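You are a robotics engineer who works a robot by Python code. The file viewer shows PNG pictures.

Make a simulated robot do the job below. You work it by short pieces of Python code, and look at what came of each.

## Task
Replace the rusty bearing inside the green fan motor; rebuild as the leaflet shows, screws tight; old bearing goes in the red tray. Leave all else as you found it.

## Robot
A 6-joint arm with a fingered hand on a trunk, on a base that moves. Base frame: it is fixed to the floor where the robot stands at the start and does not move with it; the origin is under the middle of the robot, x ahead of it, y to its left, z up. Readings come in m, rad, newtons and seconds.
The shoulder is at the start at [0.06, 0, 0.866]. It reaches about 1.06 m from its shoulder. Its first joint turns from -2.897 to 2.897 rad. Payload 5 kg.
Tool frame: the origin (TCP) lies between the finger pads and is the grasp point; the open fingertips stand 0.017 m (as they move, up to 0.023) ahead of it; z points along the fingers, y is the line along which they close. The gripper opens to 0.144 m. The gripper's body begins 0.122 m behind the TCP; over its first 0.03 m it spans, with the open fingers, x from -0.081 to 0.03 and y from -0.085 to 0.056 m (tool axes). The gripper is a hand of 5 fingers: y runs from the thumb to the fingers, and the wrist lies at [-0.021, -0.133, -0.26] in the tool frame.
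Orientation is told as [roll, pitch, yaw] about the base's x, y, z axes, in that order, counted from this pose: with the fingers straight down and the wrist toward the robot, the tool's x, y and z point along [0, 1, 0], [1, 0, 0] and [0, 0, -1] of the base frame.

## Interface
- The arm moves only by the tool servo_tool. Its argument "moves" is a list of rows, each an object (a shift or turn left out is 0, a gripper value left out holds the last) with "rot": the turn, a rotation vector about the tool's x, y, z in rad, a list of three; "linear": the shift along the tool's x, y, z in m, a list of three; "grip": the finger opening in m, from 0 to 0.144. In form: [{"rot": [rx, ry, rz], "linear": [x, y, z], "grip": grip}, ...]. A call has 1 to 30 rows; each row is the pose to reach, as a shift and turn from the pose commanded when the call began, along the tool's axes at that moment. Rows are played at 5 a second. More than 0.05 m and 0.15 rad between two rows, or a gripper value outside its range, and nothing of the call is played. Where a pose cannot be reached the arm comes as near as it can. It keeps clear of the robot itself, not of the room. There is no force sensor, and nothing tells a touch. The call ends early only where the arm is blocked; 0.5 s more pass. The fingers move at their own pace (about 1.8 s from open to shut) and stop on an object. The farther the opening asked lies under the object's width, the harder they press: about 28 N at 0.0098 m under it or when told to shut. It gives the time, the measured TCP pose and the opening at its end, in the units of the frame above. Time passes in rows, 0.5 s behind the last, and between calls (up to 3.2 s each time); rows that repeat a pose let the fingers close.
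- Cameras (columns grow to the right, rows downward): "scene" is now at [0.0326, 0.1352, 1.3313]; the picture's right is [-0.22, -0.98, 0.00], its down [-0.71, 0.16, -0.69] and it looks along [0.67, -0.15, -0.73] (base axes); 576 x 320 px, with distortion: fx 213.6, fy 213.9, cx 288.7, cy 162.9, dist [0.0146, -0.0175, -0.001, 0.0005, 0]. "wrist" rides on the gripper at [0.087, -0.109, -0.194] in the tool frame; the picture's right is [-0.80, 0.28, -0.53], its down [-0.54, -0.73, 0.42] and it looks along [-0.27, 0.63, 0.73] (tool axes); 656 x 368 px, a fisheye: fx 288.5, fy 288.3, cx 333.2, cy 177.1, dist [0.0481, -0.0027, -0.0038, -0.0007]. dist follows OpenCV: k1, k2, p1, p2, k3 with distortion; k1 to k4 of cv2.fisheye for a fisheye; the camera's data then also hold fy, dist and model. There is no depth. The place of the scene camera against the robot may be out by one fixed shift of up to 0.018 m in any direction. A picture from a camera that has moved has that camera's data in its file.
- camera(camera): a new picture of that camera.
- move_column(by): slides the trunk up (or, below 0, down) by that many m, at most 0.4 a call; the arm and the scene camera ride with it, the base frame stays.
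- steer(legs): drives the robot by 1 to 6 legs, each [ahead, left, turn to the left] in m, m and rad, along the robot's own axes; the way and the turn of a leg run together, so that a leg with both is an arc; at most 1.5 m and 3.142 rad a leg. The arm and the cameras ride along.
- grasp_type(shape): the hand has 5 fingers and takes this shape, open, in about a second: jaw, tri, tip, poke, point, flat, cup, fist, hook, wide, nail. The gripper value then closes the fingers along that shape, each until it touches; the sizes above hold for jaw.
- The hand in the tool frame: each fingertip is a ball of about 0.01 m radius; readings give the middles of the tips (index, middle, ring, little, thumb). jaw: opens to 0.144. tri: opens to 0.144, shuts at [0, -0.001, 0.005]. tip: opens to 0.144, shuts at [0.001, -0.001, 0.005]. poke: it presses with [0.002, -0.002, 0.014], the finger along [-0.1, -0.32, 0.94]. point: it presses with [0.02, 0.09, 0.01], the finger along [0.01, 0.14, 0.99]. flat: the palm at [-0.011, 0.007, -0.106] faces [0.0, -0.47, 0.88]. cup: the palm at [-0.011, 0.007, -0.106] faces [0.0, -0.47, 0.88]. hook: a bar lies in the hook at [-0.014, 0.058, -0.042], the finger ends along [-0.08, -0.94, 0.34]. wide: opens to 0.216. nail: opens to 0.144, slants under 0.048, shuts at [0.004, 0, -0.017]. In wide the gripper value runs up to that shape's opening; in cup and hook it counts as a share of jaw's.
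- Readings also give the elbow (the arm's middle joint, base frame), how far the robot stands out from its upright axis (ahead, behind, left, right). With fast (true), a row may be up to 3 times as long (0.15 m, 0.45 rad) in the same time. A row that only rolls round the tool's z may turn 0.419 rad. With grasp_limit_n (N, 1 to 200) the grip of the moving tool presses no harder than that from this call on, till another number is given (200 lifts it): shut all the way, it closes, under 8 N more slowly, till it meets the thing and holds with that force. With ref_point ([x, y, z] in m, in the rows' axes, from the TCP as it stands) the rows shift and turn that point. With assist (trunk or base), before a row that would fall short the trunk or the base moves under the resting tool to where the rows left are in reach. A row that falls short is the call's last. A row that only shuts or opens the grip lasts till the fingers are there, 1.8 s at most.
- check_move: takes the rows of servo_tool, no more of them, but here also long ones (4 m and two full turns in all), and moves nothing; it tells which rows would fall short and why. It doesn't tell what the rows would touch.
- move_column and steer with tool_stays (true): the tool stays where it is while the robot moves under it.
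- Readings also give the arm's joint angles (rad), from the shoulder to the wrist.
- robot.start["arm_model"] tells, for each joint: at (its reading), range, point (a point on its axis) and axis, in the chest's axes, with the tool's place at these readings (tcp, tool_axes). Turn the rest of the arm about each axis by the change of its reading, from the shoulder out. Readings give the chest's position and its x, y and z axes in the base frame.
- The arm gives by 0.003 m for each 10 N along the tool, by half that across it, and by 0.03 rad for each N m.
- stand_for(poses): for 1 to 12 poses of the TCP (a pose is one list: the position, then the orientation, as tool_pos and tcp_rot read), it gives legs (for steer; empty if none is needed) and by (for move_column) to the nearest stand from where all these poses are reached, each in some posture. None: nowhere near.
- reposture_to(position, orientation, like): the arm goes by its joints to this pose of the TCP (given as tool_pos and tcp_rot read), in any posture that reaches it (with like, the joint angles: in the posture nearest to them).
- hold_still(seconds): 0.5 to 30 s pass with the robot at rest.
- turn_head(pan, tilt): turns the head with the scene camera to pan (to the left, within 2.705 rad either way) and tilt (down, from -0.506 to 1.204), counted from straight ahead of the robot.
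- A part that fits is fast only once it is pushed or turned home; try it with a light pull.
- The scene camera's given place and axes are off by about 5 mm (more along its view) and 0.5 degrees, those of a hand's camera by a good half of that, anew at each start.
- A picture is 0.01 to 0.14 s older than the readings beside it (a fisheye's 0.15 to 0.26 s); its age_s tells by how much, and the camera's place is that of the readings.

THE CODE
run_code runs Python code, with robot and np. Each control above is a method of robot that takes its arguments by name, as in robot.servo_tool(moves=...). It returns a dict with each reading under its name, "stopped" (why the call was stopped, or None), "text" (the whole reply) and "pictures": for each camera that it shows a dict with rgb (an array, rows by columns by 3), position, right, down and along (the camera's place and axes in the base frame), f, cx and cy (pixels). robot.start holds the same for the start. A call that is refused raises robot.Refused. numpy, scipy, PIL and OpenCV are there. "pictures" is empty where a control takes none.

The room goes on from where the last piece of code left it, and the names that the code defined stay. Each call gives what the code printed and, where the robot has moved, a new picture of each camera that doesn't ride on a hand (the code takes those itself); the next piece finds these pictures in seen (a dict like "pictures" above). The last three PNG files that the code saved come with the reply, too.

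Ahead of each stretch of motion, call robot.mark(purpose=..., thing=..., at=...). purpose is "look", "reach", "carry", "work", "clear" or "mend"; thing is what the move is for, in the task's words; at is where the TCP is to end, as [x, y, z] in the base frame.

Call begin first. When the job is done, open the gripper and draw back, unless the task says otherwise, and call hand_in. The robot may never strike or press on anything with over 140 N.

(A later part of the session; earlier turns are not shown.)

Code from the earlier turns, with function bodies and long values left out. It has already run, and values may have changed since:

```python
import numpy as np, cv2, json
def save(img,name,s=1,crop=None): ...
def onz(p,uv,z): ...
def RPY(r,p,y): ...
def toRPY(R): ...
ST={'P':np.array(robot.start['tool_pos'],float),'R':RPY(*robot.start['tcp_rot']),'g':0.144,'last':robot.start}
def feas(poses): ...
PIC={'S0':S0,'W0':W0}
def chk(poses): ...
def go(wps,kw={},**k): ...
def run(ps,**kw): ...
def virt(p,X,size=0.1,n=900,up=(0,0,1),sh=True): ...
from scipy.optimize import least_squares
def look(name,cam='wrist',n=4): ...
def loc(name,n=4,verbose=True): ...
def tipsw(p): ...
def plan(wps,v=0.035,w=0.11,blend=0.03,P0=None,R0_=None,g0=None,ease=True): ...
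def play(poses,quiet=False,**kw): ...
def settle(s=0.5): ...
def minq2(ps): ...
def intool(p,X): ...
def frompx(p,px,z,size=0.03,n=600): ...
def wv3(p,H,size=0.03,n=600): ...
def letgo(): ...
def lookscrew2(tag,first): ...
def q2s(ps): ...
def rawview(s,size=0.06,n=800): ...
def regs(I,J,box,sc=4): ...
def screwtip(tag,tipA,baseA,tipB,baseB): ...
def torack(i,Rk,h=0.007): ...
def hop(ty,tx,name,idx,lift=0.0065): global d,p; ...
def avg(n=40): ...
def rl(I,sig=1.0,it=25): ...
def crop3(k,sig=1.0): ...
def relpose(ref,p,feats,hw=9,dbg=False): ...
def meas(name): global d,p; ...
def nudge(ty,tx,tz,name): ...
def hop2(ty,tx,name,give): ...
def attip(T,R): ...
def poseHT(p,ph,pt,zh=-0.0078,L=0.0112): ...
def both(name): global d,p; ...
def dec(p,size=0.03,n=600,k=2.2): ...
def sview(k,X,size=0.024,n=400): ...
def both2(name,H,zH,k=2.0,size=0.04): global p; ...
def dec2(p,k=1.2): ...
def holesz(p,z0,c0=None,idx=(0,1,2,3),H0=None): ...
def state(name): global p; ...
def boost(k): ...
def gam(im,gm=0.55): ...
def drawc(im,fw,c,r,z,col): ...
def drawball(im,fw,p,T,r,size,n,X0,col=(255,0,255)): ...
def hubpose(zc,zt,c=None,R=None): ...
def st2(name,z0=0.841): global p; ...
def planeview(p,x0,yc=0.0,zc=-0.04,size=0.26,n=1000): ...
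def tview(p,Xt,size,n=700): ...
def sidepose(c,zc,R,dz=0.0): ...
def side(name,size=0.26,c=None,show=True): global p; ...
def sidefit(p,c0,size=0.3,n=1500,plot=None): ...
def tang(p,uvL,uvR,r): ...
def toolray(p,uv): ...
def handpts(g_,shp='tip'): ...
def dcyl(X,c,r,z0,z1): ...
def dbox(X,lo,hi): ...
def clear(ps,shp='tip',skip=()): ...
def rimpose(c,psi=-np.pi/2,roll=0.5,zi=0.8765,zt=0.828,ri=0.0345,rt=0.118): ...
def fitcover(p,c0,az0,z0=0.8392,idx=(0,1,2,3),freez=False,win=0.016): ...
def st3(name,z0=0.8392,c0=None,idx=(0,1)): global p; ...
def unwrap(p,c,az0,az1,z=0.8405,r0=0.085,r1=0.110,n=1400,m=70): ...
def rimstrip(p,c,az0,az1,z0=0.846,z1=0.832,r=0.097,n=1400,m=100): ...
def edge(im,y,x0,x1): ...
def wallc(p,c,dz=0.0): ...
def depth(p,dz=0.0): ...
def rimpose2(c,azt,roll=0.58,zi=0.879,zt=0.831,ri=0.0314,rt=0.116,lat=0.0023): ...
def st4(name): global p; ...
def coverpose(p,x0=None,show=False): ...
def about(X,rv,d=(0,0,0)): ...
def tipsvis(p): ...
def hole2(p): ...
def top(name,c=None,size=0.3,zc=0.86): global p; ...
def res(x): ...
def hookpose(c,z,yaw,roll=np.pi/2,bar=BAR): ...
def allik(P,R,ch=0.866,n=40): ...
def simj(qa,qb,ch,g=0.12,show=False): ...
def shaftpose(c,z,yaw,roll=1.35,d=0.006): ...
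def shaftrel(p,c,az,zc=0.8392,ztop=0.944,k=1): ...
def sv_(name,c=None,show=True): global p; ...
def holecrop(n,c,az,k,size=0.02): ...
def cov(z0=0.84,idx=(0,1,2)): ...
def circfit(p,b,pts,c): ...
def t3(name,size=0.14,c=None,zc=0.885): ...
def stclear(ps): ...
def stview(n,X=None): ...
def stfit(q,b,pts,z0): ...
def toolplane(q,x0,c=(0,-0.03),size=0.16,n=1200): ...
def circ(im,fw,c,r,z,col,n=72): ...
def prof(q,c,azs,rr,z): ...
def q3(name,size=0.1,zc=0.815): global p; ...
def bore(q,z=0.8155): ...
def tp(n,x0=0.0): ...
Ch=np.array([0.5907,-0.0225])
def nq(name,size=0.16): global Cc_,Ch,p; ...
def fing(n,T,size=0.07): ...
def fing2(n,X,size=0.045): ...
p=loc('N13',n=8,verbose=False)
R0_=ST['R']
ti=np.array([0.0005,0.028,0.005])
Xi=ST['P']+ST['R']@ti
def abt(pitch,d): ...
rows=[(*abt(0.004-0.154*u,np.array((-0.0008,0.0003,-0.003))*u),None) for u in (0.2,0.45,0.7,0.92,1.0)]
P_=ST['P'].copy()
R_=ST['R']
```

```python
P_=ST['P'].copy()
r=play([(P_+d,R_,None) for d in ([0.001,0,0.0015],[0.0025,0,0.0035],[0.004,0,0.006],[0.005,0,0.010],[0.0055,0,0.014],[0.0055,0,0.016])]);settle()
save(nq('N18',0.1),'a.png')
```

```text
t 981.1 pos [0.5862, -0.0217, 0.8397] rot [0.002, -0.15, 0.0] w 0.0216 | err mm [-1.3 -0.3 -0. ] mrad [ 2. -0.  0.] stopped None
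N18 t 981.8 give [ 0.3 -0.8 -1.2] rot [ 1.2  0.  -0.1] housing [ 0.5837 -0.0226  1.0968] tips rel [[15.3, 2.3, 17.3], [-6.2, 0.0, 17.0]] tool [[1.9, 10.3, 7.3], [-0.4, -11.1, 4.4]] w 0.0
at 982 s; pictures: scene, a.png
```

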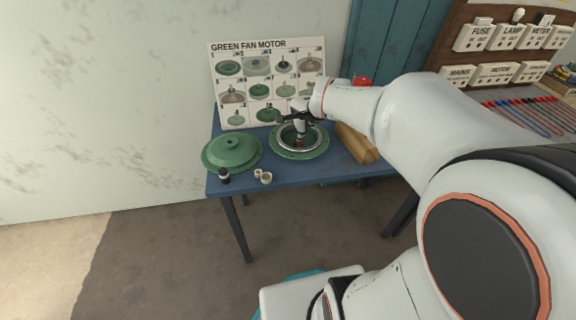

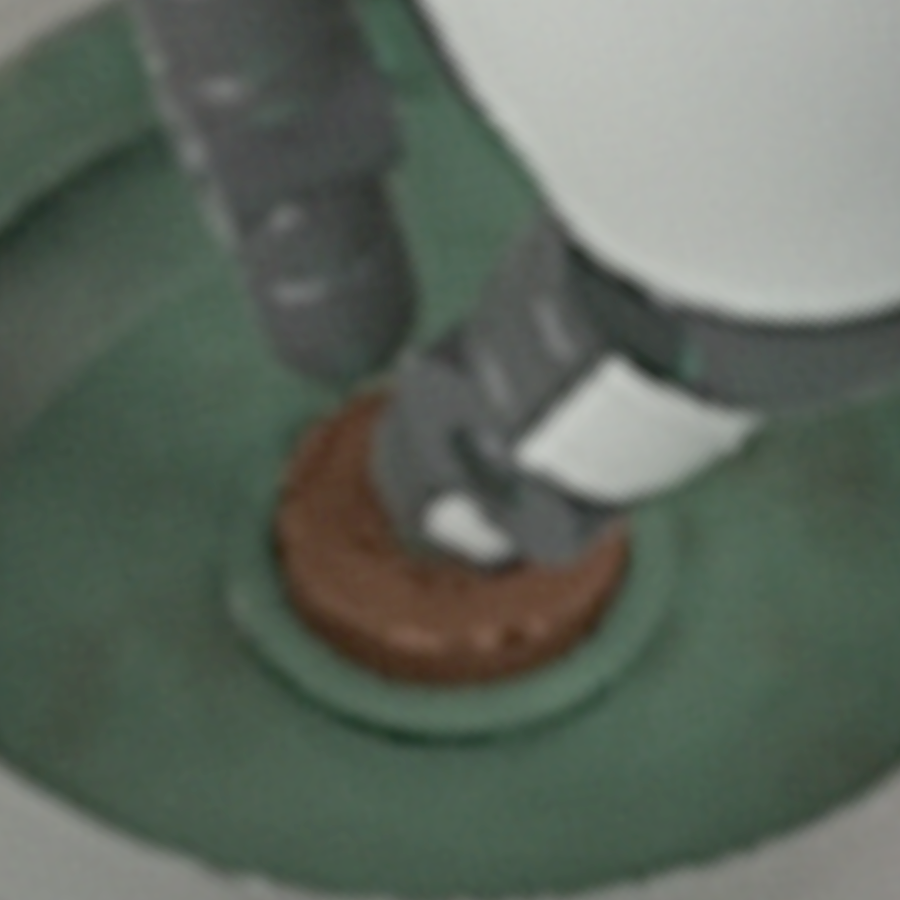

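```python
robot.mark(purpose='mend',thing='rusty bearing',at=[Ch[0],Ch[1],0.821])
Rb=RPY(0,0.015,0);Pb=np.array([Ch[0]+0.0002,Ch[1]+0.0007,0.8195])
r=go([(Pb+[0,0,0.012],Rb,0.038,0.006),(Pb,Rb,0.038,0.005)],w=0.06,blend=0.002,kw=dict(grasp_limit_n=12))
settle();a=nq('N19',0.1)
im,b,fw=virt(p,np.r_[Ch,0.816],0.08,900);im=np.ascontiguousarray(gam(im,0.55));circ(im,fw,Ch,0.02,0.8155,(0,255,255),60);save(im,'a.png')
```

```text
t 983.9 pos [0.5829, -0.0229, 0.8223] rot [-0.003, 0.01, -0.001] w 0.0389 | err mm [-1.  -1.   2.8] mrad [-3. -5. -1.] stopped None
N19 t 984.4 give [ 0.5 -0.   1.6] rot [-1.6 -4.  -2. ] housing [ 0.5839 -0.0224  1.0955] tips rel [[28.4, 1.4, 0.2], [-27.8, -0.1, 1.6]] tool [[1.0, 27.9, 5.0], [-0.6, -28.3, 4.3]] w 0.0376
at 984 s; pictures: scene, a.png
```

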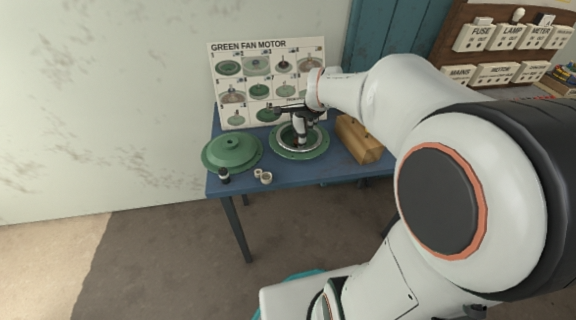

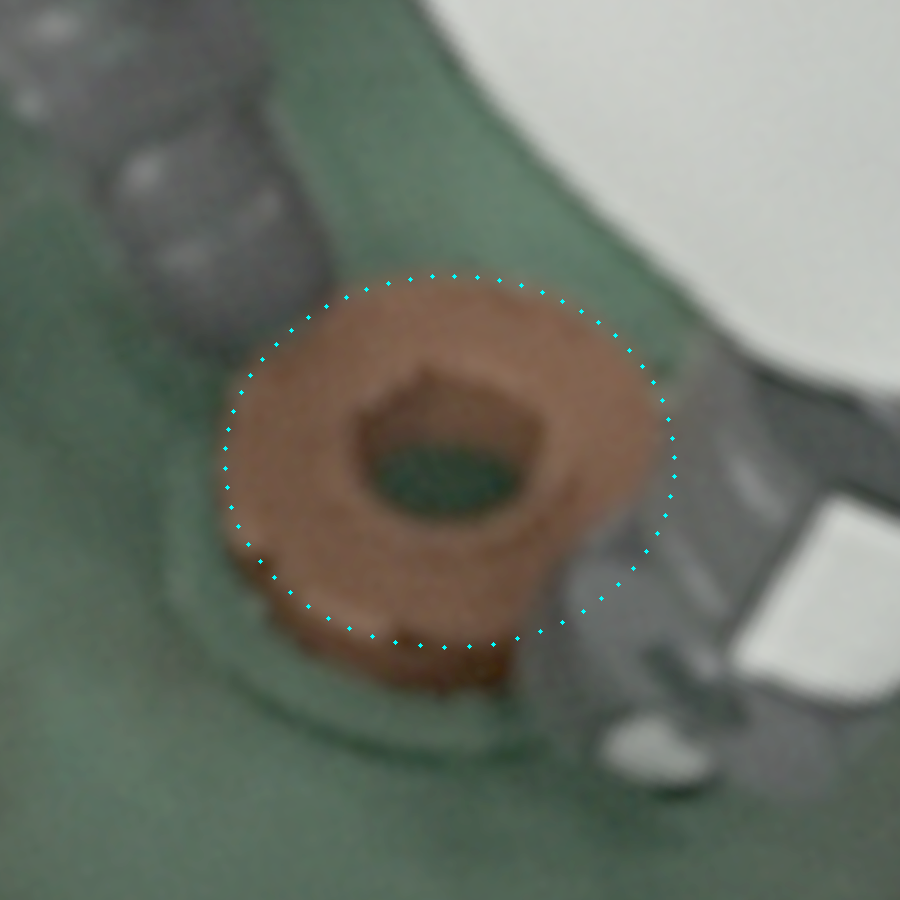

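```python
robot.mark(purpose='work',thing='rusty bearing',at=[Ch[0]-0.003,Ch[1],0.825])
P_=ST['P']+[-0.0015,-0.0005,0.0005];R_=ST['R']
r=play([(P_,R_,0.025)]*3,grasp_limit_n=7)
tt=np.array([0,-0.028,0.004]);Xt=P_+R_@tt
def abth(pitch,d):
    R=RPY(0,pitch,0);return Xt+np.array(d)-R@tt,R
r=play([(*abth(0.015-0.15*u,np.array((-0.0025,0,0.0005))*u),None) for u in (0.15,0.35,0.55,0.75,0.93,1.0)]);settle()
save(nq('N20',0.1),'a.png')
```

```text
t 985.5 pos [0.5831, -0.0227, 0.8233] rot [-0.003, 0.01, 0.001] w 0.0362 | err mm [ 0.7 -0.3  3.3] mrad [-3. -5.  1.] stopped None
t 986.8 pos [0.5782, -0.0224, 0.8265] rot [-0.001, -0.127, -0.003] w 0.0361 | err mm [-0.9  0.   1.8] mrad [-1.  8. -3.] stopped None
N20 t 987.3 give [ 0.3 -0.7  0.1] rot [-0.5  3.  -0.6] housing [ 0.5838 -0.0224  1.0977] tips rel [[24.7, -0.3, 8.3], [-30.5, -0.6, 1.9]] tool [[0.4, 28.7, 4.8], [0.0, -26.8, 3.9]] w 0.036
at 987 s; pictures: scene, a.png
```

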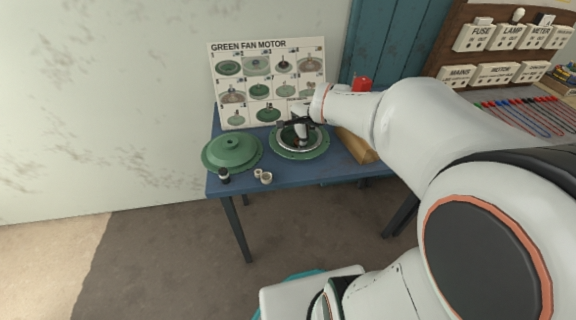

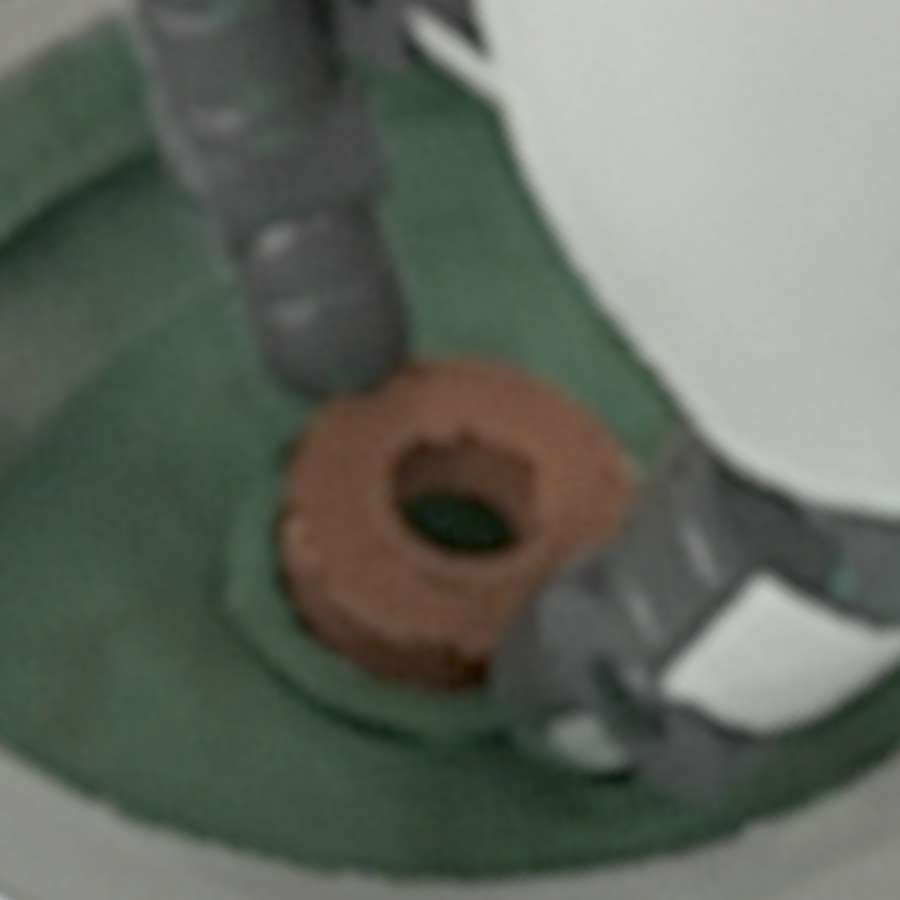

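```python
def bfit(q,c0,col='rust',size=0.07,show=None,x0=None,rb=0.0083):
    n=700;X0=np.array(c0,float);im,b,fw=virt(q,X0,size,n,sh=False);f=cv2.GaussianBlur(im.astype(np.float32),(0,0),3)+1
    s=(f[...,0]-f[...,1])/f.sum(-1)
    m=(s>0.02).astype(np.uint8)
    cs,_=cv2.findContours(m,cv2.RETR_LIST,cv2.CHAIN_APPROX_NONE);pts=np.vstack([c[::6,0] for c in cs if len(c)>60]).astype(float)
    gy,gx=np.gradient(cv2.GaussianBlur(s,(0,0),4));g=np.c_[gx[pts[:,1].astype(int),pts[:,0].astype(int)],gy[pts[:,1].astype(int),pts[:,0].astype(int)]];g/=np.linalg.norm(g,axis=1)[:,None]+1e-9
    o=np.clip(pts-g*22,0,n-1).astype(int);ok=s[o[:,1],o[:,0]]<-0.045;pts=pts[ok];g=g[ok]
    D=np.array([onz(q,b(*u),X0[2])[0]-q['position'] for u in pts]);D/=np.linalg.norm(D,axis=1)[:,None]
    cen=np.array([n/2,n/2]);cen=fw(X0)[0]
    inner=((pts-cen)*g).sum(1)>0;inner|=np.linalg.norm(pts-cen,axis=1)<0.011/size*n
    use=inner|(pts[:,1]<cen[1]+0.002/size*n)
    def res(x):
        a=np.array([x[3],x[4],1]);a/=np.linalg.norm(a);C=x[:3]
        def rho(h):
            Q=C-a*h;t=((Q-q['position'])@a)/(D@a);return np.linalg.norm(q['position']+D*t[:,None]-Q,axis=1)
        rt,rbt=rho(0),rho(0.012)
        return np.where(inner,np.maximum(rt,rbt)-rb,rt-0.0202)[use]*1000
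    def full(x):
        a=np.array([x[3],x[4],1]);a/=np.linalg.norm(a);low=x[2]-0.012*a[2]-0.02*np.hypot(a[0],a[1])
        return np.r_[res(x),(low-0.8035)*1000*(6 if x0 is None else 0.01)]
    s_=least_squares(full,np.r_[X0,0,0] if x0 is None else x0,x_scale=[1e-3]*3+[.05]*2,loss='soft_l1',f_scale=0.3);x=s_.x
    a=np.array([x[3],x[4],1]);a/=np.linalg.norm(a);Cb=x[:3]-0.012*a
    print('top centre rel',np.round((x[:3]-np.r_[Ch,0.8155])*1000,1),'bottom centre rel',np.round((Cb-np.r_[Ch,0.8035])*1000,1),'tilt deg',np.round(np.degrees(x[3:]),1),'rms',res(x).std().round(2),use.sum())
    im=np.ascontiguousarray(gam(im,0.55));e1=np.cross(a,[0,1,0]);e1/=np.linalg.norm(e1);e2=np.cross(a,e1);t=np.linspace(0,6.28,60)[:,None]
    for r_,h in ((0.02,0),(0.0085,0),(0.0085,0.012),(0.02,0.012)):
        for u in fw(x[:3]-a*h+r_*(np.cos(t)*e1+np.sin(t)*e2)): cv2.circle(im,(int(u[0]),int(u[1])),1,(255,255,0) if h==0 else (0,255,255),-1)
    for u in pts[use]: cv2.circle(im,(int(u[0]),int(u[1])),2,(255,0,0),-1)
    return x,im
ims=[]
for n,c in (('N19',(0.5839,-0.0224)),('N17',(0.5836,-0.0226)),('N20',(0.5838,-0.0224))):
    Ch=np.array(c);x,im=bfit(PIC[n],np.r_[Ch,0.817]);ims.append(cv2.resize(im,(520,520)))
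save(np.hstack(ims),'a.png')
```

```text
top centre rel [ 0.4 -0.1  1.5] bottom centre rel [0.1 0.8 1.6] tilt deg [ 1.6 -4.3] rms 0.3 111
top centre rel [-0.1 -1.   3.5] bottom centre rel [ 2.  -0.2  3.7] tilt deg [-9.9 -4.1] rms 0.29 117
top centre rel [-0.6 -1.7  2.6] bottom centre rel [ 0.6 -0.7  2.7] tilt deg [-5.9 -5.2] rms 0.38 112
at 987 s; pictures: a.png
```

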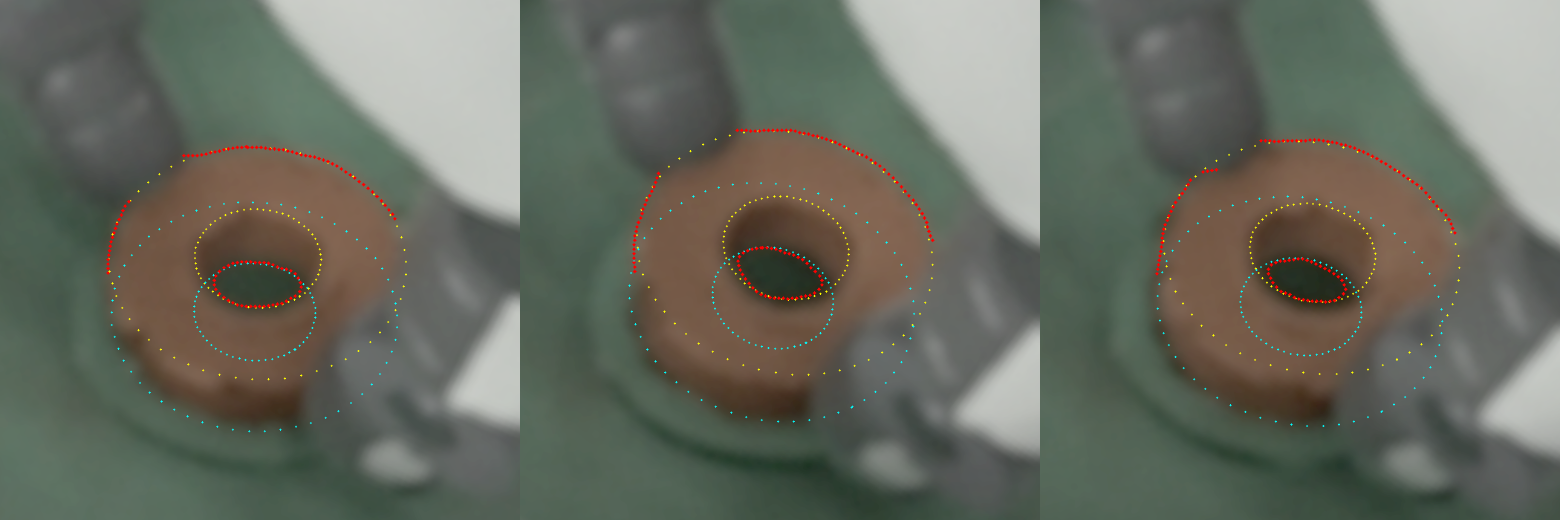

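```python
Ch=np.array([0.5838,-0.0224])
r=play([(*abth(pt,np.array(d)),None) for pt,d in ((-0.145,(-0.003,0,0.001)),(-0.158,(-0.0035,0,0.0017)),(-0.165,(-0.0037,0,0.002)))]);settle()
a=nq('N21',0.1);x,im=bfit(p,np.r_[Ch,0.818],rb=0.0077);save(np.hstack([cv2.resize(a,(700,700)),im]),'a.png')
Ch0=Ch.copy();Ch=np.array((0.5839,-0.0224));bfit(PIC['N19'],np.r_[Ch,0.817],rb=0.0077);Ch=Ch0
```

```text
t 988.3 pos [0.5774, -0.0233, 0.8281] rot [-0.003, -0.165, -0.001] w 0.0355 | err mm [-0.2 -0.9  1.1] mrad [-3.  0. -1.] stopped None
N21 t 988.8 give [ 1.  -1.   1.5] rot [-1.4 -0.7 -1.3] housing [ 0.5835 -0.0226  1.0956] tips rel [[23.1, -1.1, 12.6], [-28.7, -0.7, 5.8]] tool [[-0.2, 27.6, 5.0], [0.2, -24.6, 3.1]] w 0.0357
top centre rel [-2.7 -1.1  5.1] bottom centre rel [ 0.6 -0.7  5.6] tilt deg [-16.6  -2.2] rms 0.32 118
top centre rel [ 0.5 -0.   0.7] bottom centre rel [0.5 0.4 0.8] tilt deg [ 0.4 -2.2] rms 0.44 111
at 989 s; pictures: scene, a.png
```

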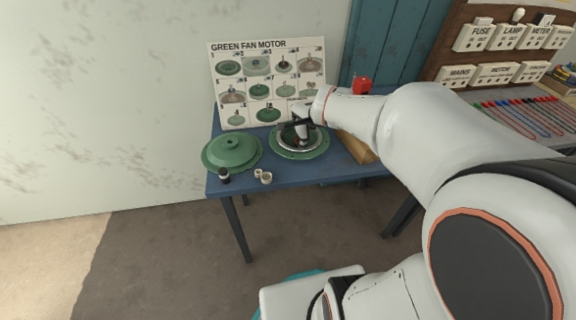

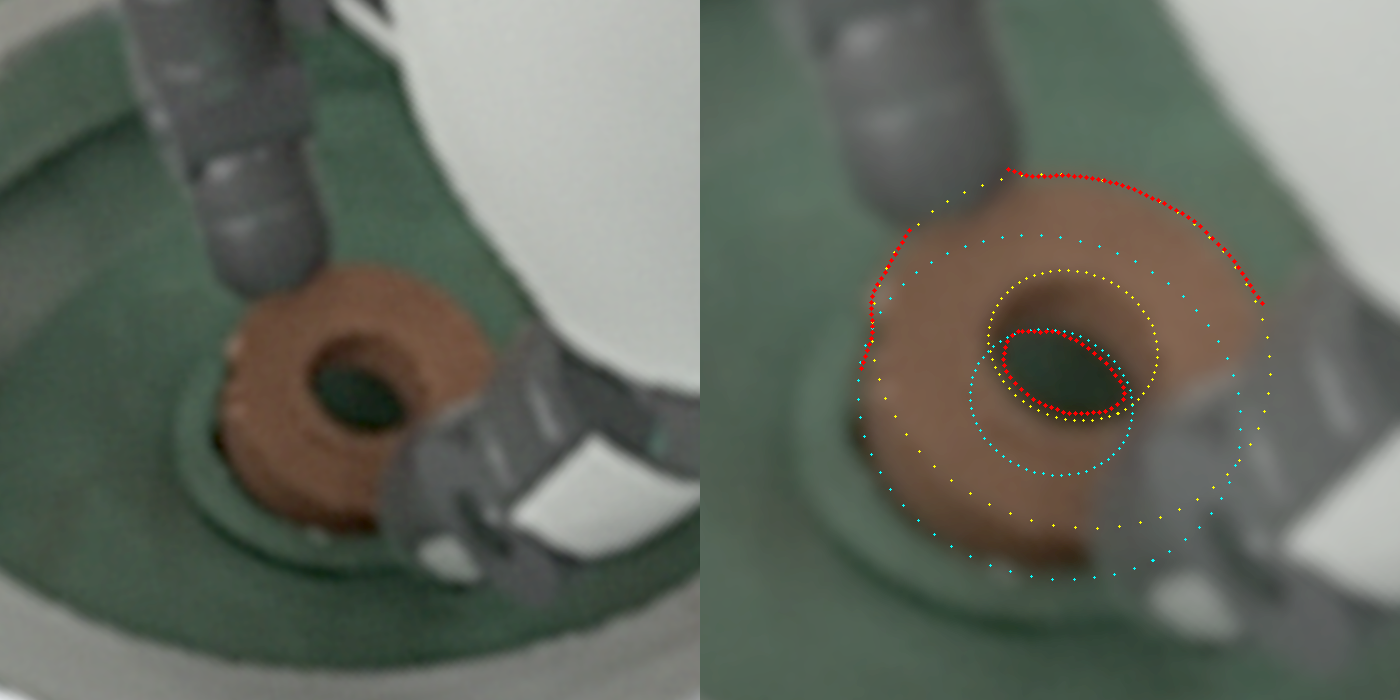

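```python
P_=ST['P'].copy();R_=ST['R']
r=play([(P_+d,R_,None) for d in ([0.002,0.0004,-0.001],[0.004,0.0008,-0.002],[0.006,0.001,-0.0028],[0.008,0.001,-0.0032],[0.009,0.001,-0.0033])],grasp_limit_n=5);settle()
a=nq('N22',0.1);x,im=bfit(p,np.r_[Ch+[0.004,0],0.819],rb=0.0077);save(np.hstack([cv2.resize(a,(700,700)),im]),'a.png')
```

```text
t 989.9 pos [0.5839, -0.0219, 0.8272] rot [-0.002, -0.158, -0.002] w 0.0356 | err mm [-2.7 -0.5  3.5] mrad [-2.  7. -2.] stopped None
N22 t 990.4 give [-1.5 -1.1  2.7] rot [-2.5  6.1 -1.4] housing [ 0.5836 -0.0226  1.0963] tips rel [[28.3, 0.4, 9.7], [-24.4, -1.8, 2.6]] tool [[0.3, 26.3, 5.3], [-1.9, -26.9, 4.0]] w 0.0365
top centre rel [ 2.8 -1.3  3.7] bottom centre rel [ 5.1 -0.8  3.9] tilt deg [-11.3  -2.6] rms 0.34 113
at 990 s; pictures: scene, a.png
```

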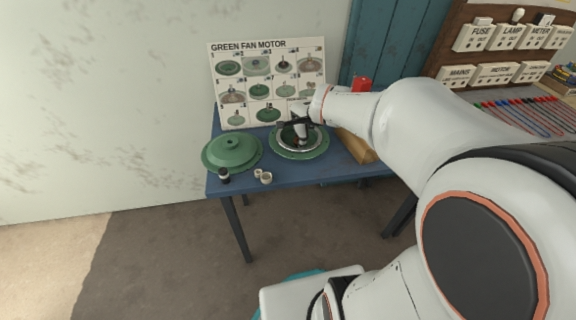

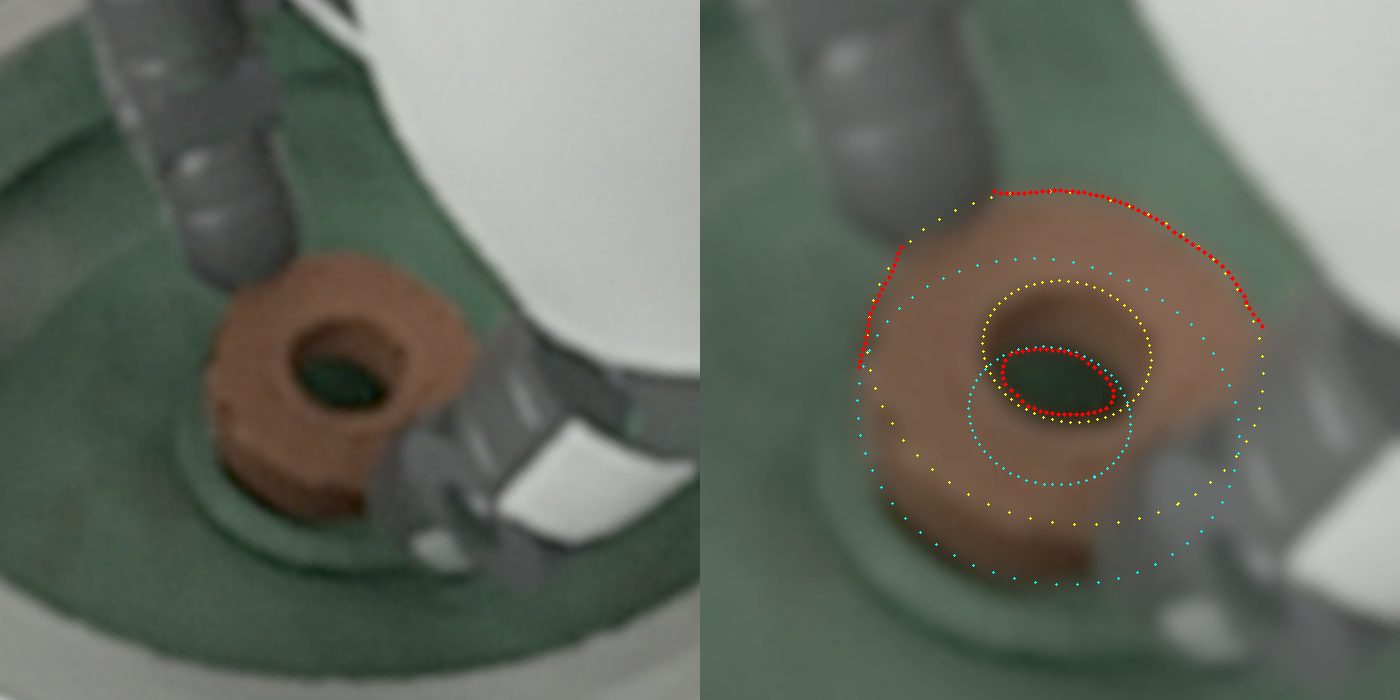

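```python
P_=ST['P'].copy()
r=play([(P_+d,R_,None) for d in ([0.0015,0.0004,0.0005],[0.003,0.0008,0.001],[0.0042,0.001,0.0012])]);settle()
a=nq('N23',0.1);x,im=bfit(p,np.r_[Ch+[0.007,0],0.819],rb=0.0077);save(np.hstack([cv2.resize(a,(700,700)),im]),'a.png')
```

```text
t 991.5 pos [0.5858, -0.0213, 0.8273] rot [-0.002, -0.154, -0.003] w 0.0358 | err mm [-5.  -0.9  2.4] mrad [-2. 11. -3.] stopped None
N23 t 992.0 give [-2.9 -1.5  2.3] rot [-2.1  9.8 -1.8] housing [ 0.5835 -0.0224  1.0975] tips rel [[28.7, 1.5, 10.4], [-24.5, -0.3, 2.9]] tool [[1.1, 23.8, 5.0], [-0.7, -29.9, 4.2]] w 0.0343
top centre rel [ 4.4 -1.1  2.5] bottom centre rel [ 6.  -1.   2.6] tilt deg [-7.7 -0.4] rms 0.34 117
at 992 s; pictures: scene, a.png
```

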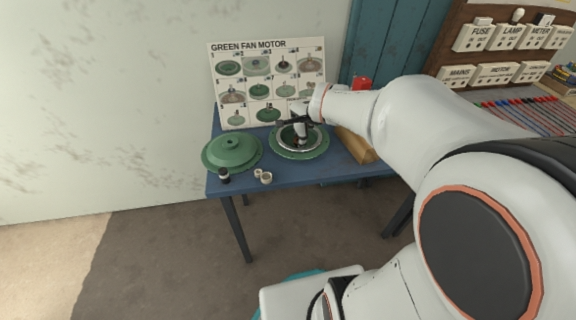

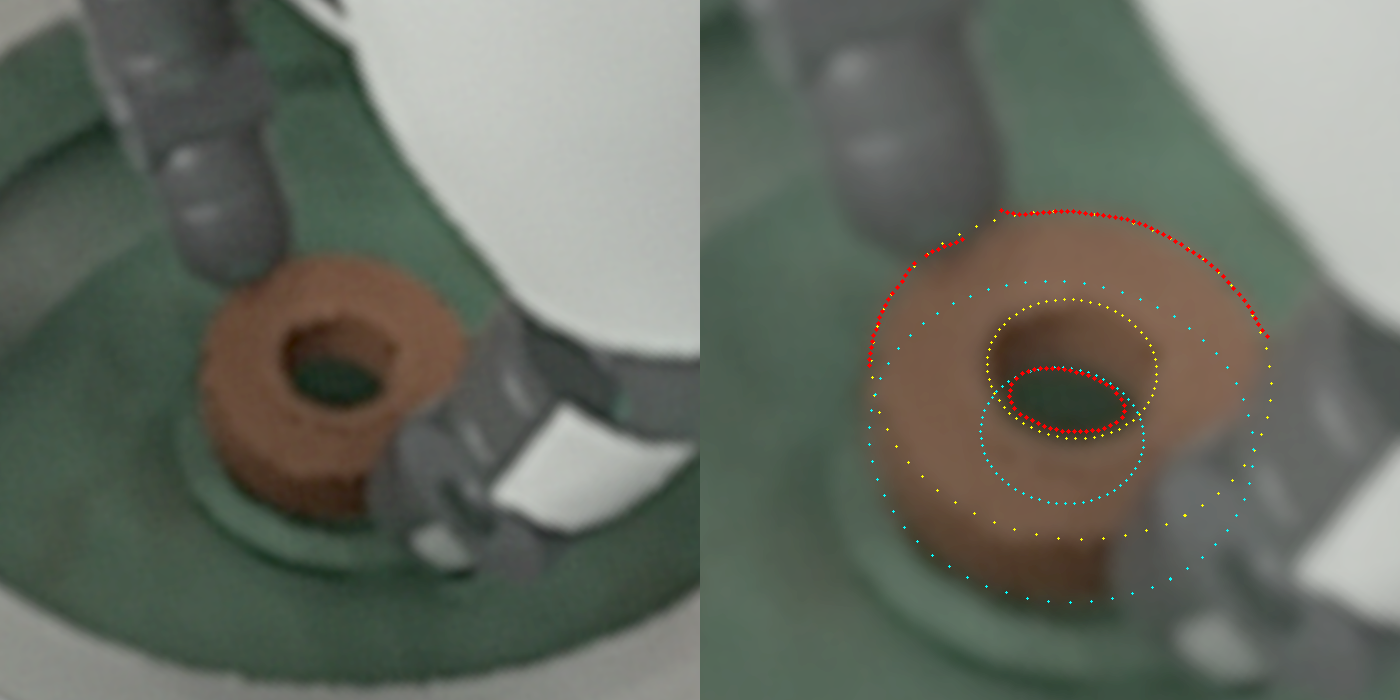

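```python
P_=ST['P'].copy()
r=play([(P_+d,R_,g) for d,g in (([-0.003,0,0.0005],0.030),([-0.005,0,0.002],0.034),([-0.005,0,0.0034],0.034),([-0.003,0,0.0036],0.034),([-0.001,0,0.0036],0.034),([0.0008,0,0.0036],0.034))]);settle()
a=nq('N24',0.1);x,im=bfit(p,np.r_[Ch+[0.007,0],0.819],rb=0.0077);save(np.hstack([cv2.resize(a,(700,700)),im]),'a.png')
```

```text
t 993.6 pos [0.5886, -0.0202, 0.8289] rot [-0.002, -0.159, -0.002] w 0.0327 | err mm [-3.   0.2  0.4] mrad [-2.  6. -2.] stopped None
N24 t 994.1 give [-1.3 -1.3 -0.5] rot [-1.   6.6 -1.5] housing [ 0.5854 -0.0222  1.0986] tips rel [[32.8, 0.2, 11.7], [-23.2, 0.8, 1.9]] tool [[-0.2, 27.4, 5.1], [0.3, -29.5, 6.0]] w 0.0322
top centre rel [ 5.3 -0.3  3.1] bottom centre rel [ 7.3 -0.2  3.3] tilt deg [-9.5 -0.6] rms 0.45 123
at 994 s; pictures: scene, a.png
```

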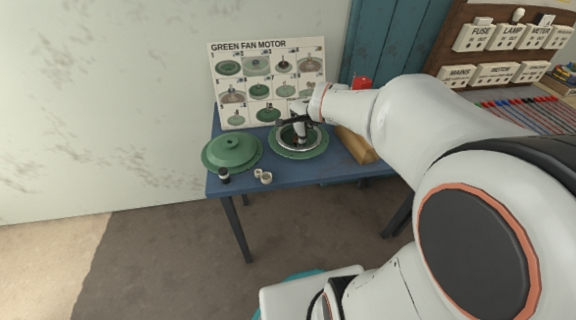

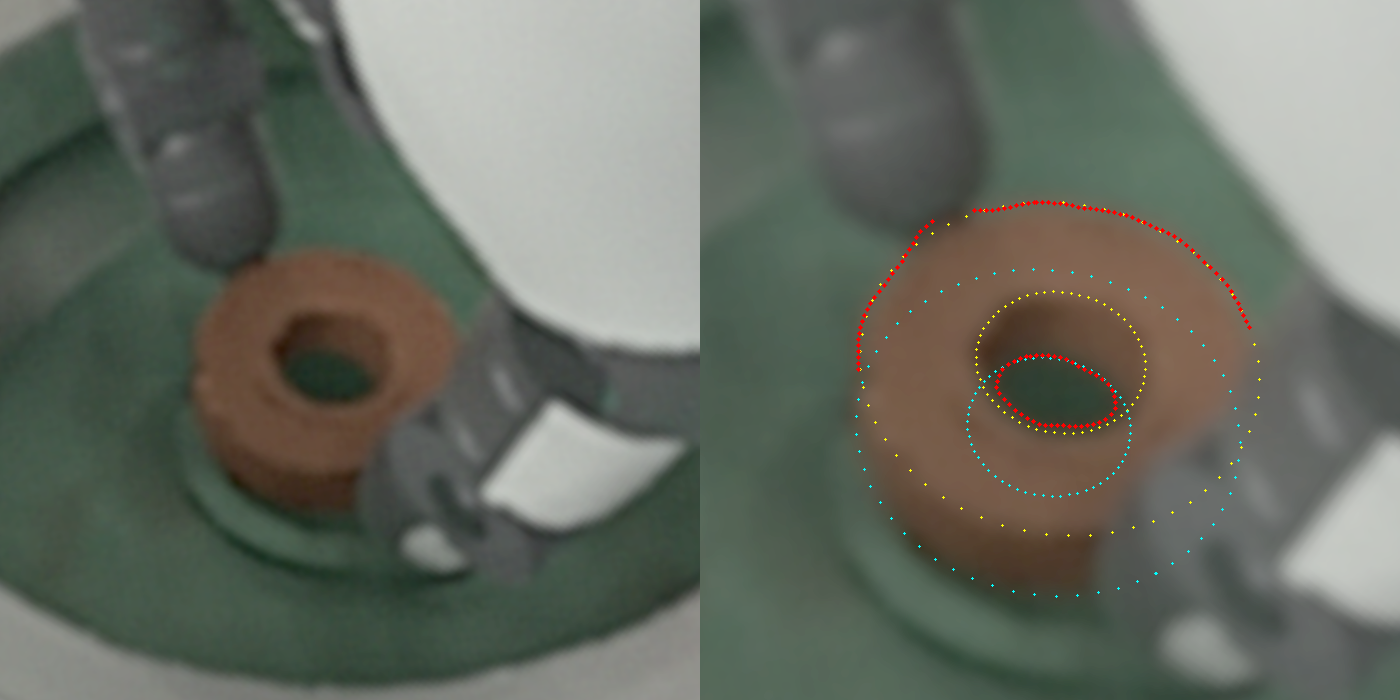

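```python
P_=ST['P'].copy()
robot.mark(purpose='clear',thing='rusty bearing',at=(P_+[0,0,0.016]).tolist())
r=play([(P_+d,R_,g) for d,g in (([-0.002,0,0.001],0.038),([-0.003,0,0.004],0.041),([-0.003,0,0.009],0.041),([-0.002,0,0.014],0.041),([-0.0015,0,0.016],0.041))]);settle()
a=nq('N25',0.1);x,im=bfit(p,np.r_[Ch+[0.007,0],0.819],rb=0.0077);save(np.hstack([cv2.resize(a,(700,700)),im]),'a.png')
x,im=bfit(p,np.r_[Ch+[0.007,0],0.819],rb=0.0077,x0=x)
```

```text
t 995.6 pos [0.5897, -0.0218, 0.845] rot [0.0, -0.165, -0.001] w 0.0418 | err mm [-0.4 -1.4  0.5] mrad [ 0. -0. -1.] stopped None
N25 t 996.1 give [ 0.3 -1.7  0.1] rot [-1.   1.6 -1.5] housing [ 0.5876 -0.0218  1.0993] tips rel [[33.2, -0.7, 29.1], [-27.4, -0.3, 19.4]] tool [[-0.4, 30.0, 4.9], [-0.1, -31.4, 4.6]] w 0.0418
top centre rel [ 5.6 -0.8  2.2] bottom centre rel [ 7.  -0.5  2.3] tilt deg [-6.5 -1.1] rms 0.4 122
top centre rel [ 8.6 -2.4 -1.9] bottom centre rel [10.2 -2.5 -1.8] tilt deg [-7.6  0.1] rms 0.31 122
at 996 s; pictures: scene, a.png
```

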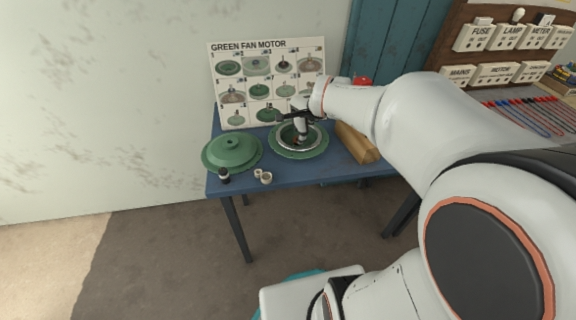

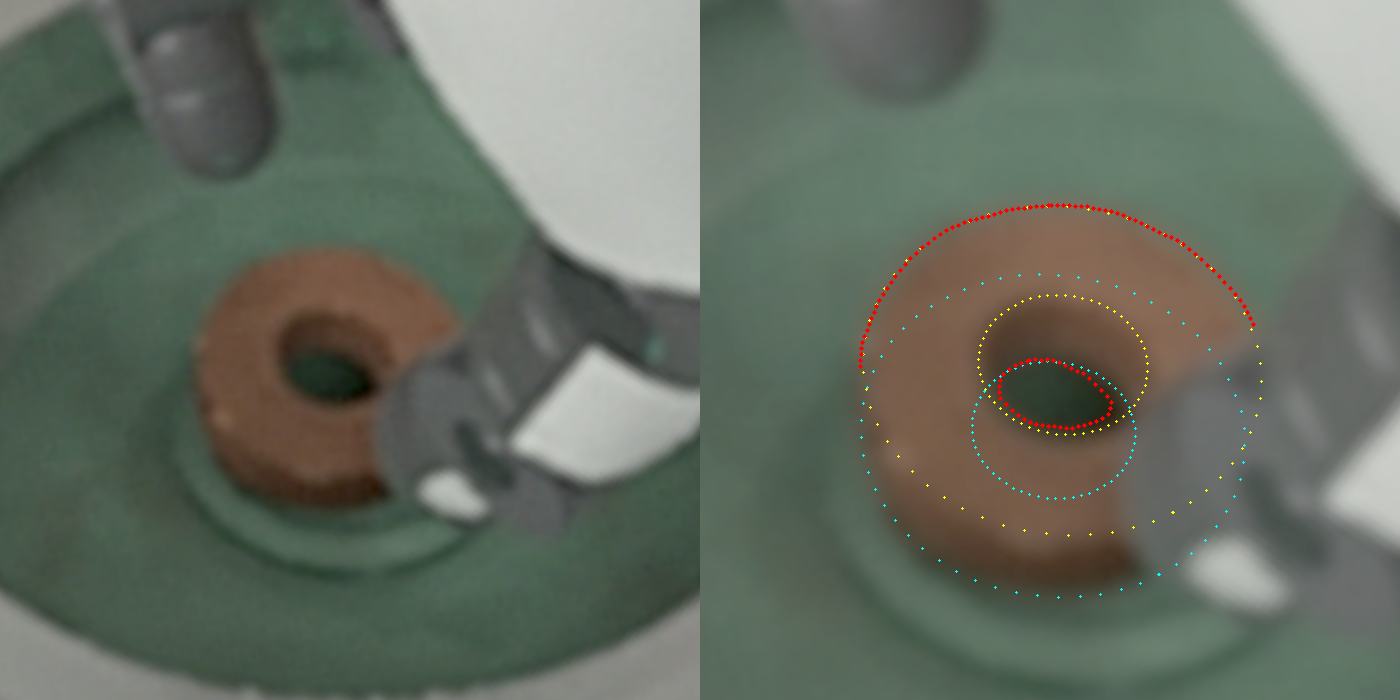

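```python
yaw=-1.5;Rb=RPY(0,0,yaw)@RPY(0,0,0).T@RPY(0,0.012,0)
print(toRPY(Rb))
Bc=Ch+[0.0055,-0.0003]
Pb=np.r_[Bc,0.8205]+Rb@np.array([0,0.0007,0])
robot.mark(purpose='reach',thing='rusty bearing',at=Pb.tolist())
ps=plan([(Pb+[0,0,0.024],Rb,None,0.02),(Pb+[0,0,0.012],Rb,None,0.006)],w=0.13,blend=0.003);print(feas(ps),minq2(ps) if 'minq2' in globals() else '',len(ps))
r=run(ps);settle()
print(r['joint angles'])
p=loc('N26',verbose=True);T=tipsw(p)[[0,4]];print(np.round((T-np.r_[Ch,0.8155])*1000,1))
x,im=bfit(p,np.r_[Ch+[0.006,0],0.819],rb=0.0077)
a,b,fw=virt(p,np.r_[Ch,0.82],0.14,700);save(np.hstack([gam(a,0.6),im]),'a.png')
```

```text
[ 0.     0.012 -1.5  ]
(np.float64(8.823411600469494e-06), np.float64(0.0376323998213785), np.float64(0.44426440911691), array([-0.208 ,  0.223 ,  0.    ,  1.7112, -1.129 ,  1.6235,  1.4122])) -0.1937208873749997 16
t 999.6 pos [0.5931, -0.0237, 0.8315] rot [0.001, 0.008, -1.502] w 0.0416 | err mm [-0.  -0.9 -1. ] mrad [-4. -1. -2.] stopped None
[-0.208, 0.218, 0.0, 1.717, -1.131, 1.623, 1.417]
N26 14 pose [ 0.5926 -0.0214  0.8311] [ 0.0022  0.0094 -1.5008] vs cmd [-0.6  1.4 -1.4] [-2.4 -2.4 -0.9]
[[  6.7 -29.5  10.4]
 [  2.7  31.8  11.3]]
top centre rel [ 4.1 -0.6  3.6] bottom centre rel [6.2 0.3 3.8] tilt deg [-10.4  -4.1] rms 0.42 86
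at 1000 s; pictures: scene, a.png
```

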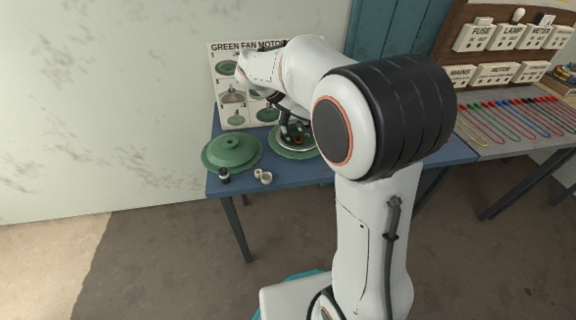

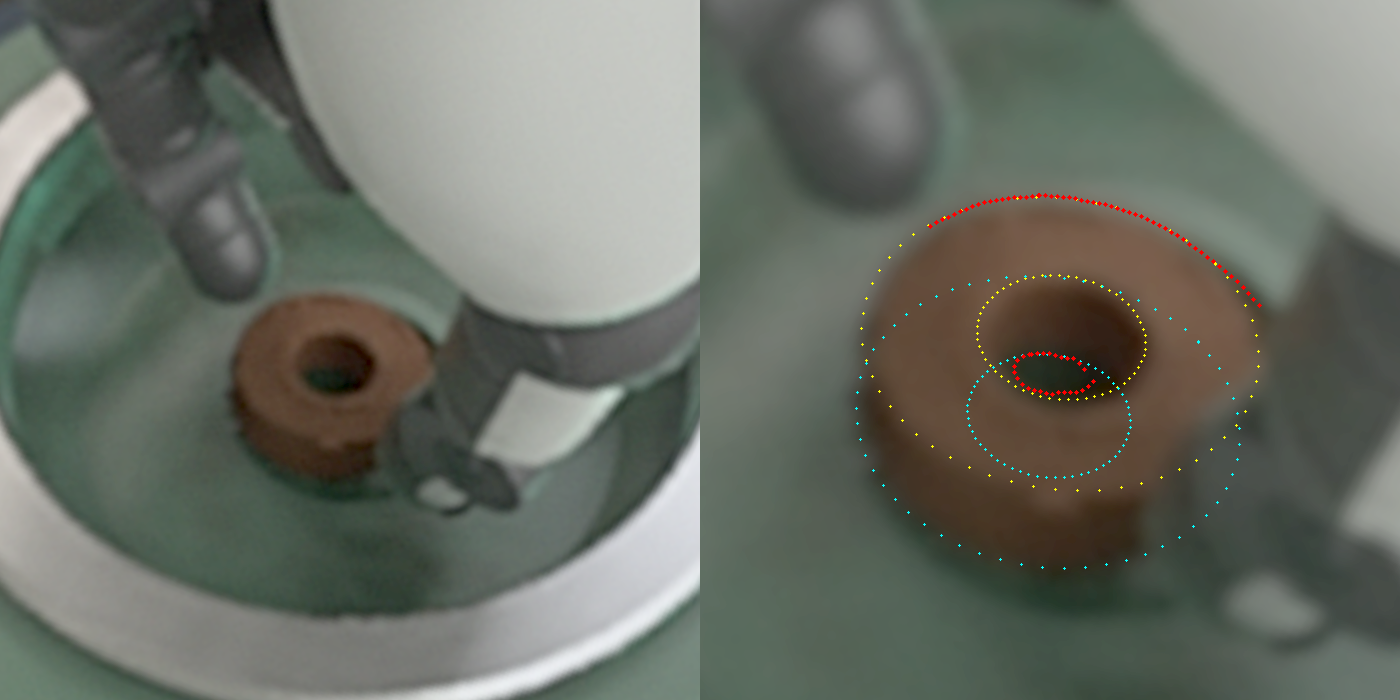

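```python
Pb=Pb+[0.0002,-0.0012,0.0008]
r=go([(Pb,Rb,None,0.005)])
r=play([(Pb+[0,0,0.0005],Rb,0.0)]*4,grasp_limit_n=7)
def bq(name):
    global p
    settle();p=loc(name,n=3,verbose=False);T=tipsw(p)[[0,4]];print(name,'give',np.round((p['pose'][0]-ST['P'])*1000,1),np.round((T-np.r_[Ch,0.8155])*1000,1).tolist(),'w',ST['last']['gripper_width'])
    a,b,fw=virt(p,p['pose'][0]-[0,0,0.005],0.11,700);return gam(a,0.6)
a=bq('N27')
robot.mark(purpose='carry',thing='rusty bearing',at=(Pb+[0,0,0.016]).tolist())
r=go([(Pb+[0,0,0.016],Rb,None,0.005)])
save(np.hstack([a,bq('N28')]),'a.png')
```

```text
t 1001.6 pos [0.5934, -0.0234, 0.8213] rot [0.002, 0.006, -1.501] w 0.0418 | err mm [0.1 0.6 0. ] mrad [-6. -2. -1.] stopped None
t 1003.0 pos [0.5931, -0.0233, 0.8215] rot [0.001, 0.008, -1.502] w 0.0362 | err mm [-0.2  0.7 -0.3] mrad [-4. -1. -2.] stopped None
N27 give [-0.9  1.6 -0.2] [[6.8, -27.5, -0.1], [3.0, 27.2, 1.7]] w 0.0354
t 1004.8 pos [0.5941, -0.0242, 0.8364] rot [0.001, 0.008, -1.501] w 0.035 | err mm [ 0.8 -0.2 -0.9] mrad [-4. -1. -1.] stopped None
N28 give [ 0.1  1.  -1.3] [[7.8, -28.2, 14.2], [3.9, 26.5, 16.2]] w 0.035
at 1005 s; pictures: scene, a.png
```

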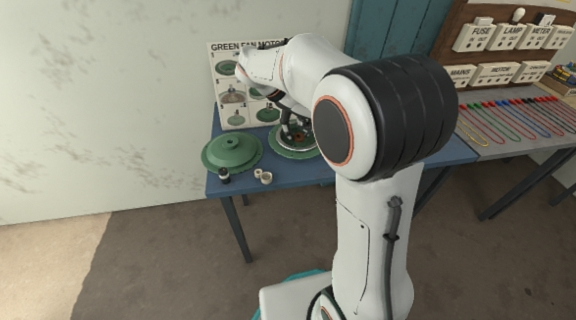

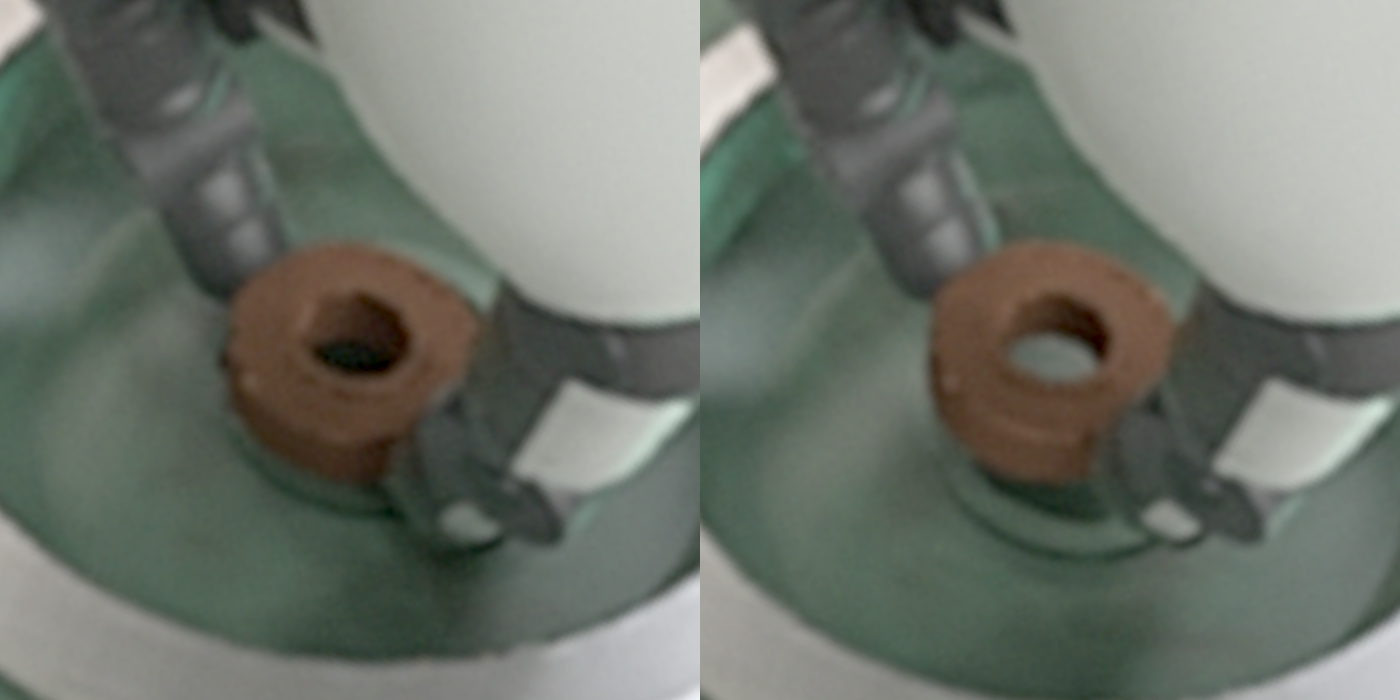

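```python
robot.mark(purpose='carry',thing='rusty bearing',at=[0.545,-0.53,0.83])
Rt=RPY(0,0.01,0.0)
wps=[((0.594,-0.025,0.89),Rb,None,0.025),((0.60,-0.06,1.085),RPY(0,0.01,-1.1),None,0.04),((0.58,-0.33,1.095),RPY(0,0.01,-0.45),None,0.045),((0.548,-0.51,1.04),RPY(0,0.01,-0.1),None,0.045),((0.545,-0.53,0.875),Rt,None,0.035)]
ps=plan(wps,w=0.12,blend=0.06);print(feas(ps),minq2(ps),len(ps));print(clear(ps,'tip'))
c=chk([ps[int(round(i))] for i in np.linspace(0,len(ps)-1,30)]);print(c['text'][:200])
```

```text
(np.float64(7.6130277342916e-06), np.float64(0.04168942416396635), np.float64(0.22772313607094255), array([ 1.0015,  0.6437,  0.    ,  0.9969,  0.1702,  1.4028, -1.5348])) 0.022667239554377785 25
shaft -11 mm@3 [0, -10, 4]; dome -27 mm@0 [0, -10, 4]; flange -3 mm@0 [0, -10, 4]; table 37 mm@0 [0, -10, 4]; leaf 35 mm@1 [-21, -133, -260]
None
every row is in reach
fingertips at the last pose, as now bent (base frame): [[0.571, -0.53, 0.868], [0.542, -0.542, 0.959], [0.539, -0.566, 0.968], [0.538, -0.582, 0.975], [0.516, -0.53, 0.871]]
at 1005 s; pictures: scene
```

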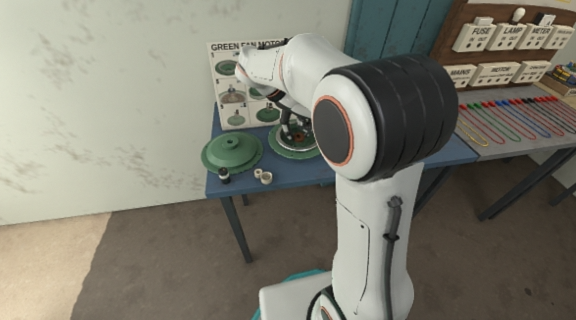

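```python
r=run(ps)
p=look('R50');save(p['rgb'],'a.png',2);print(np.round(p['tips'][[0,4]]*1000,1))
```

```text
t 1011.3 pos [0.5441, -0.53, 0.8758] rot [0.002, 0.011, -0.003] w 0.0341 | err mm [-0.9  0.   0.8] mrad [ 2.  1. -3.] stopped None
[[  0.   27.1   5.9]
 [  0.  -27.8   4.6]]
at 1011 s; pictures: scene, a.png
```

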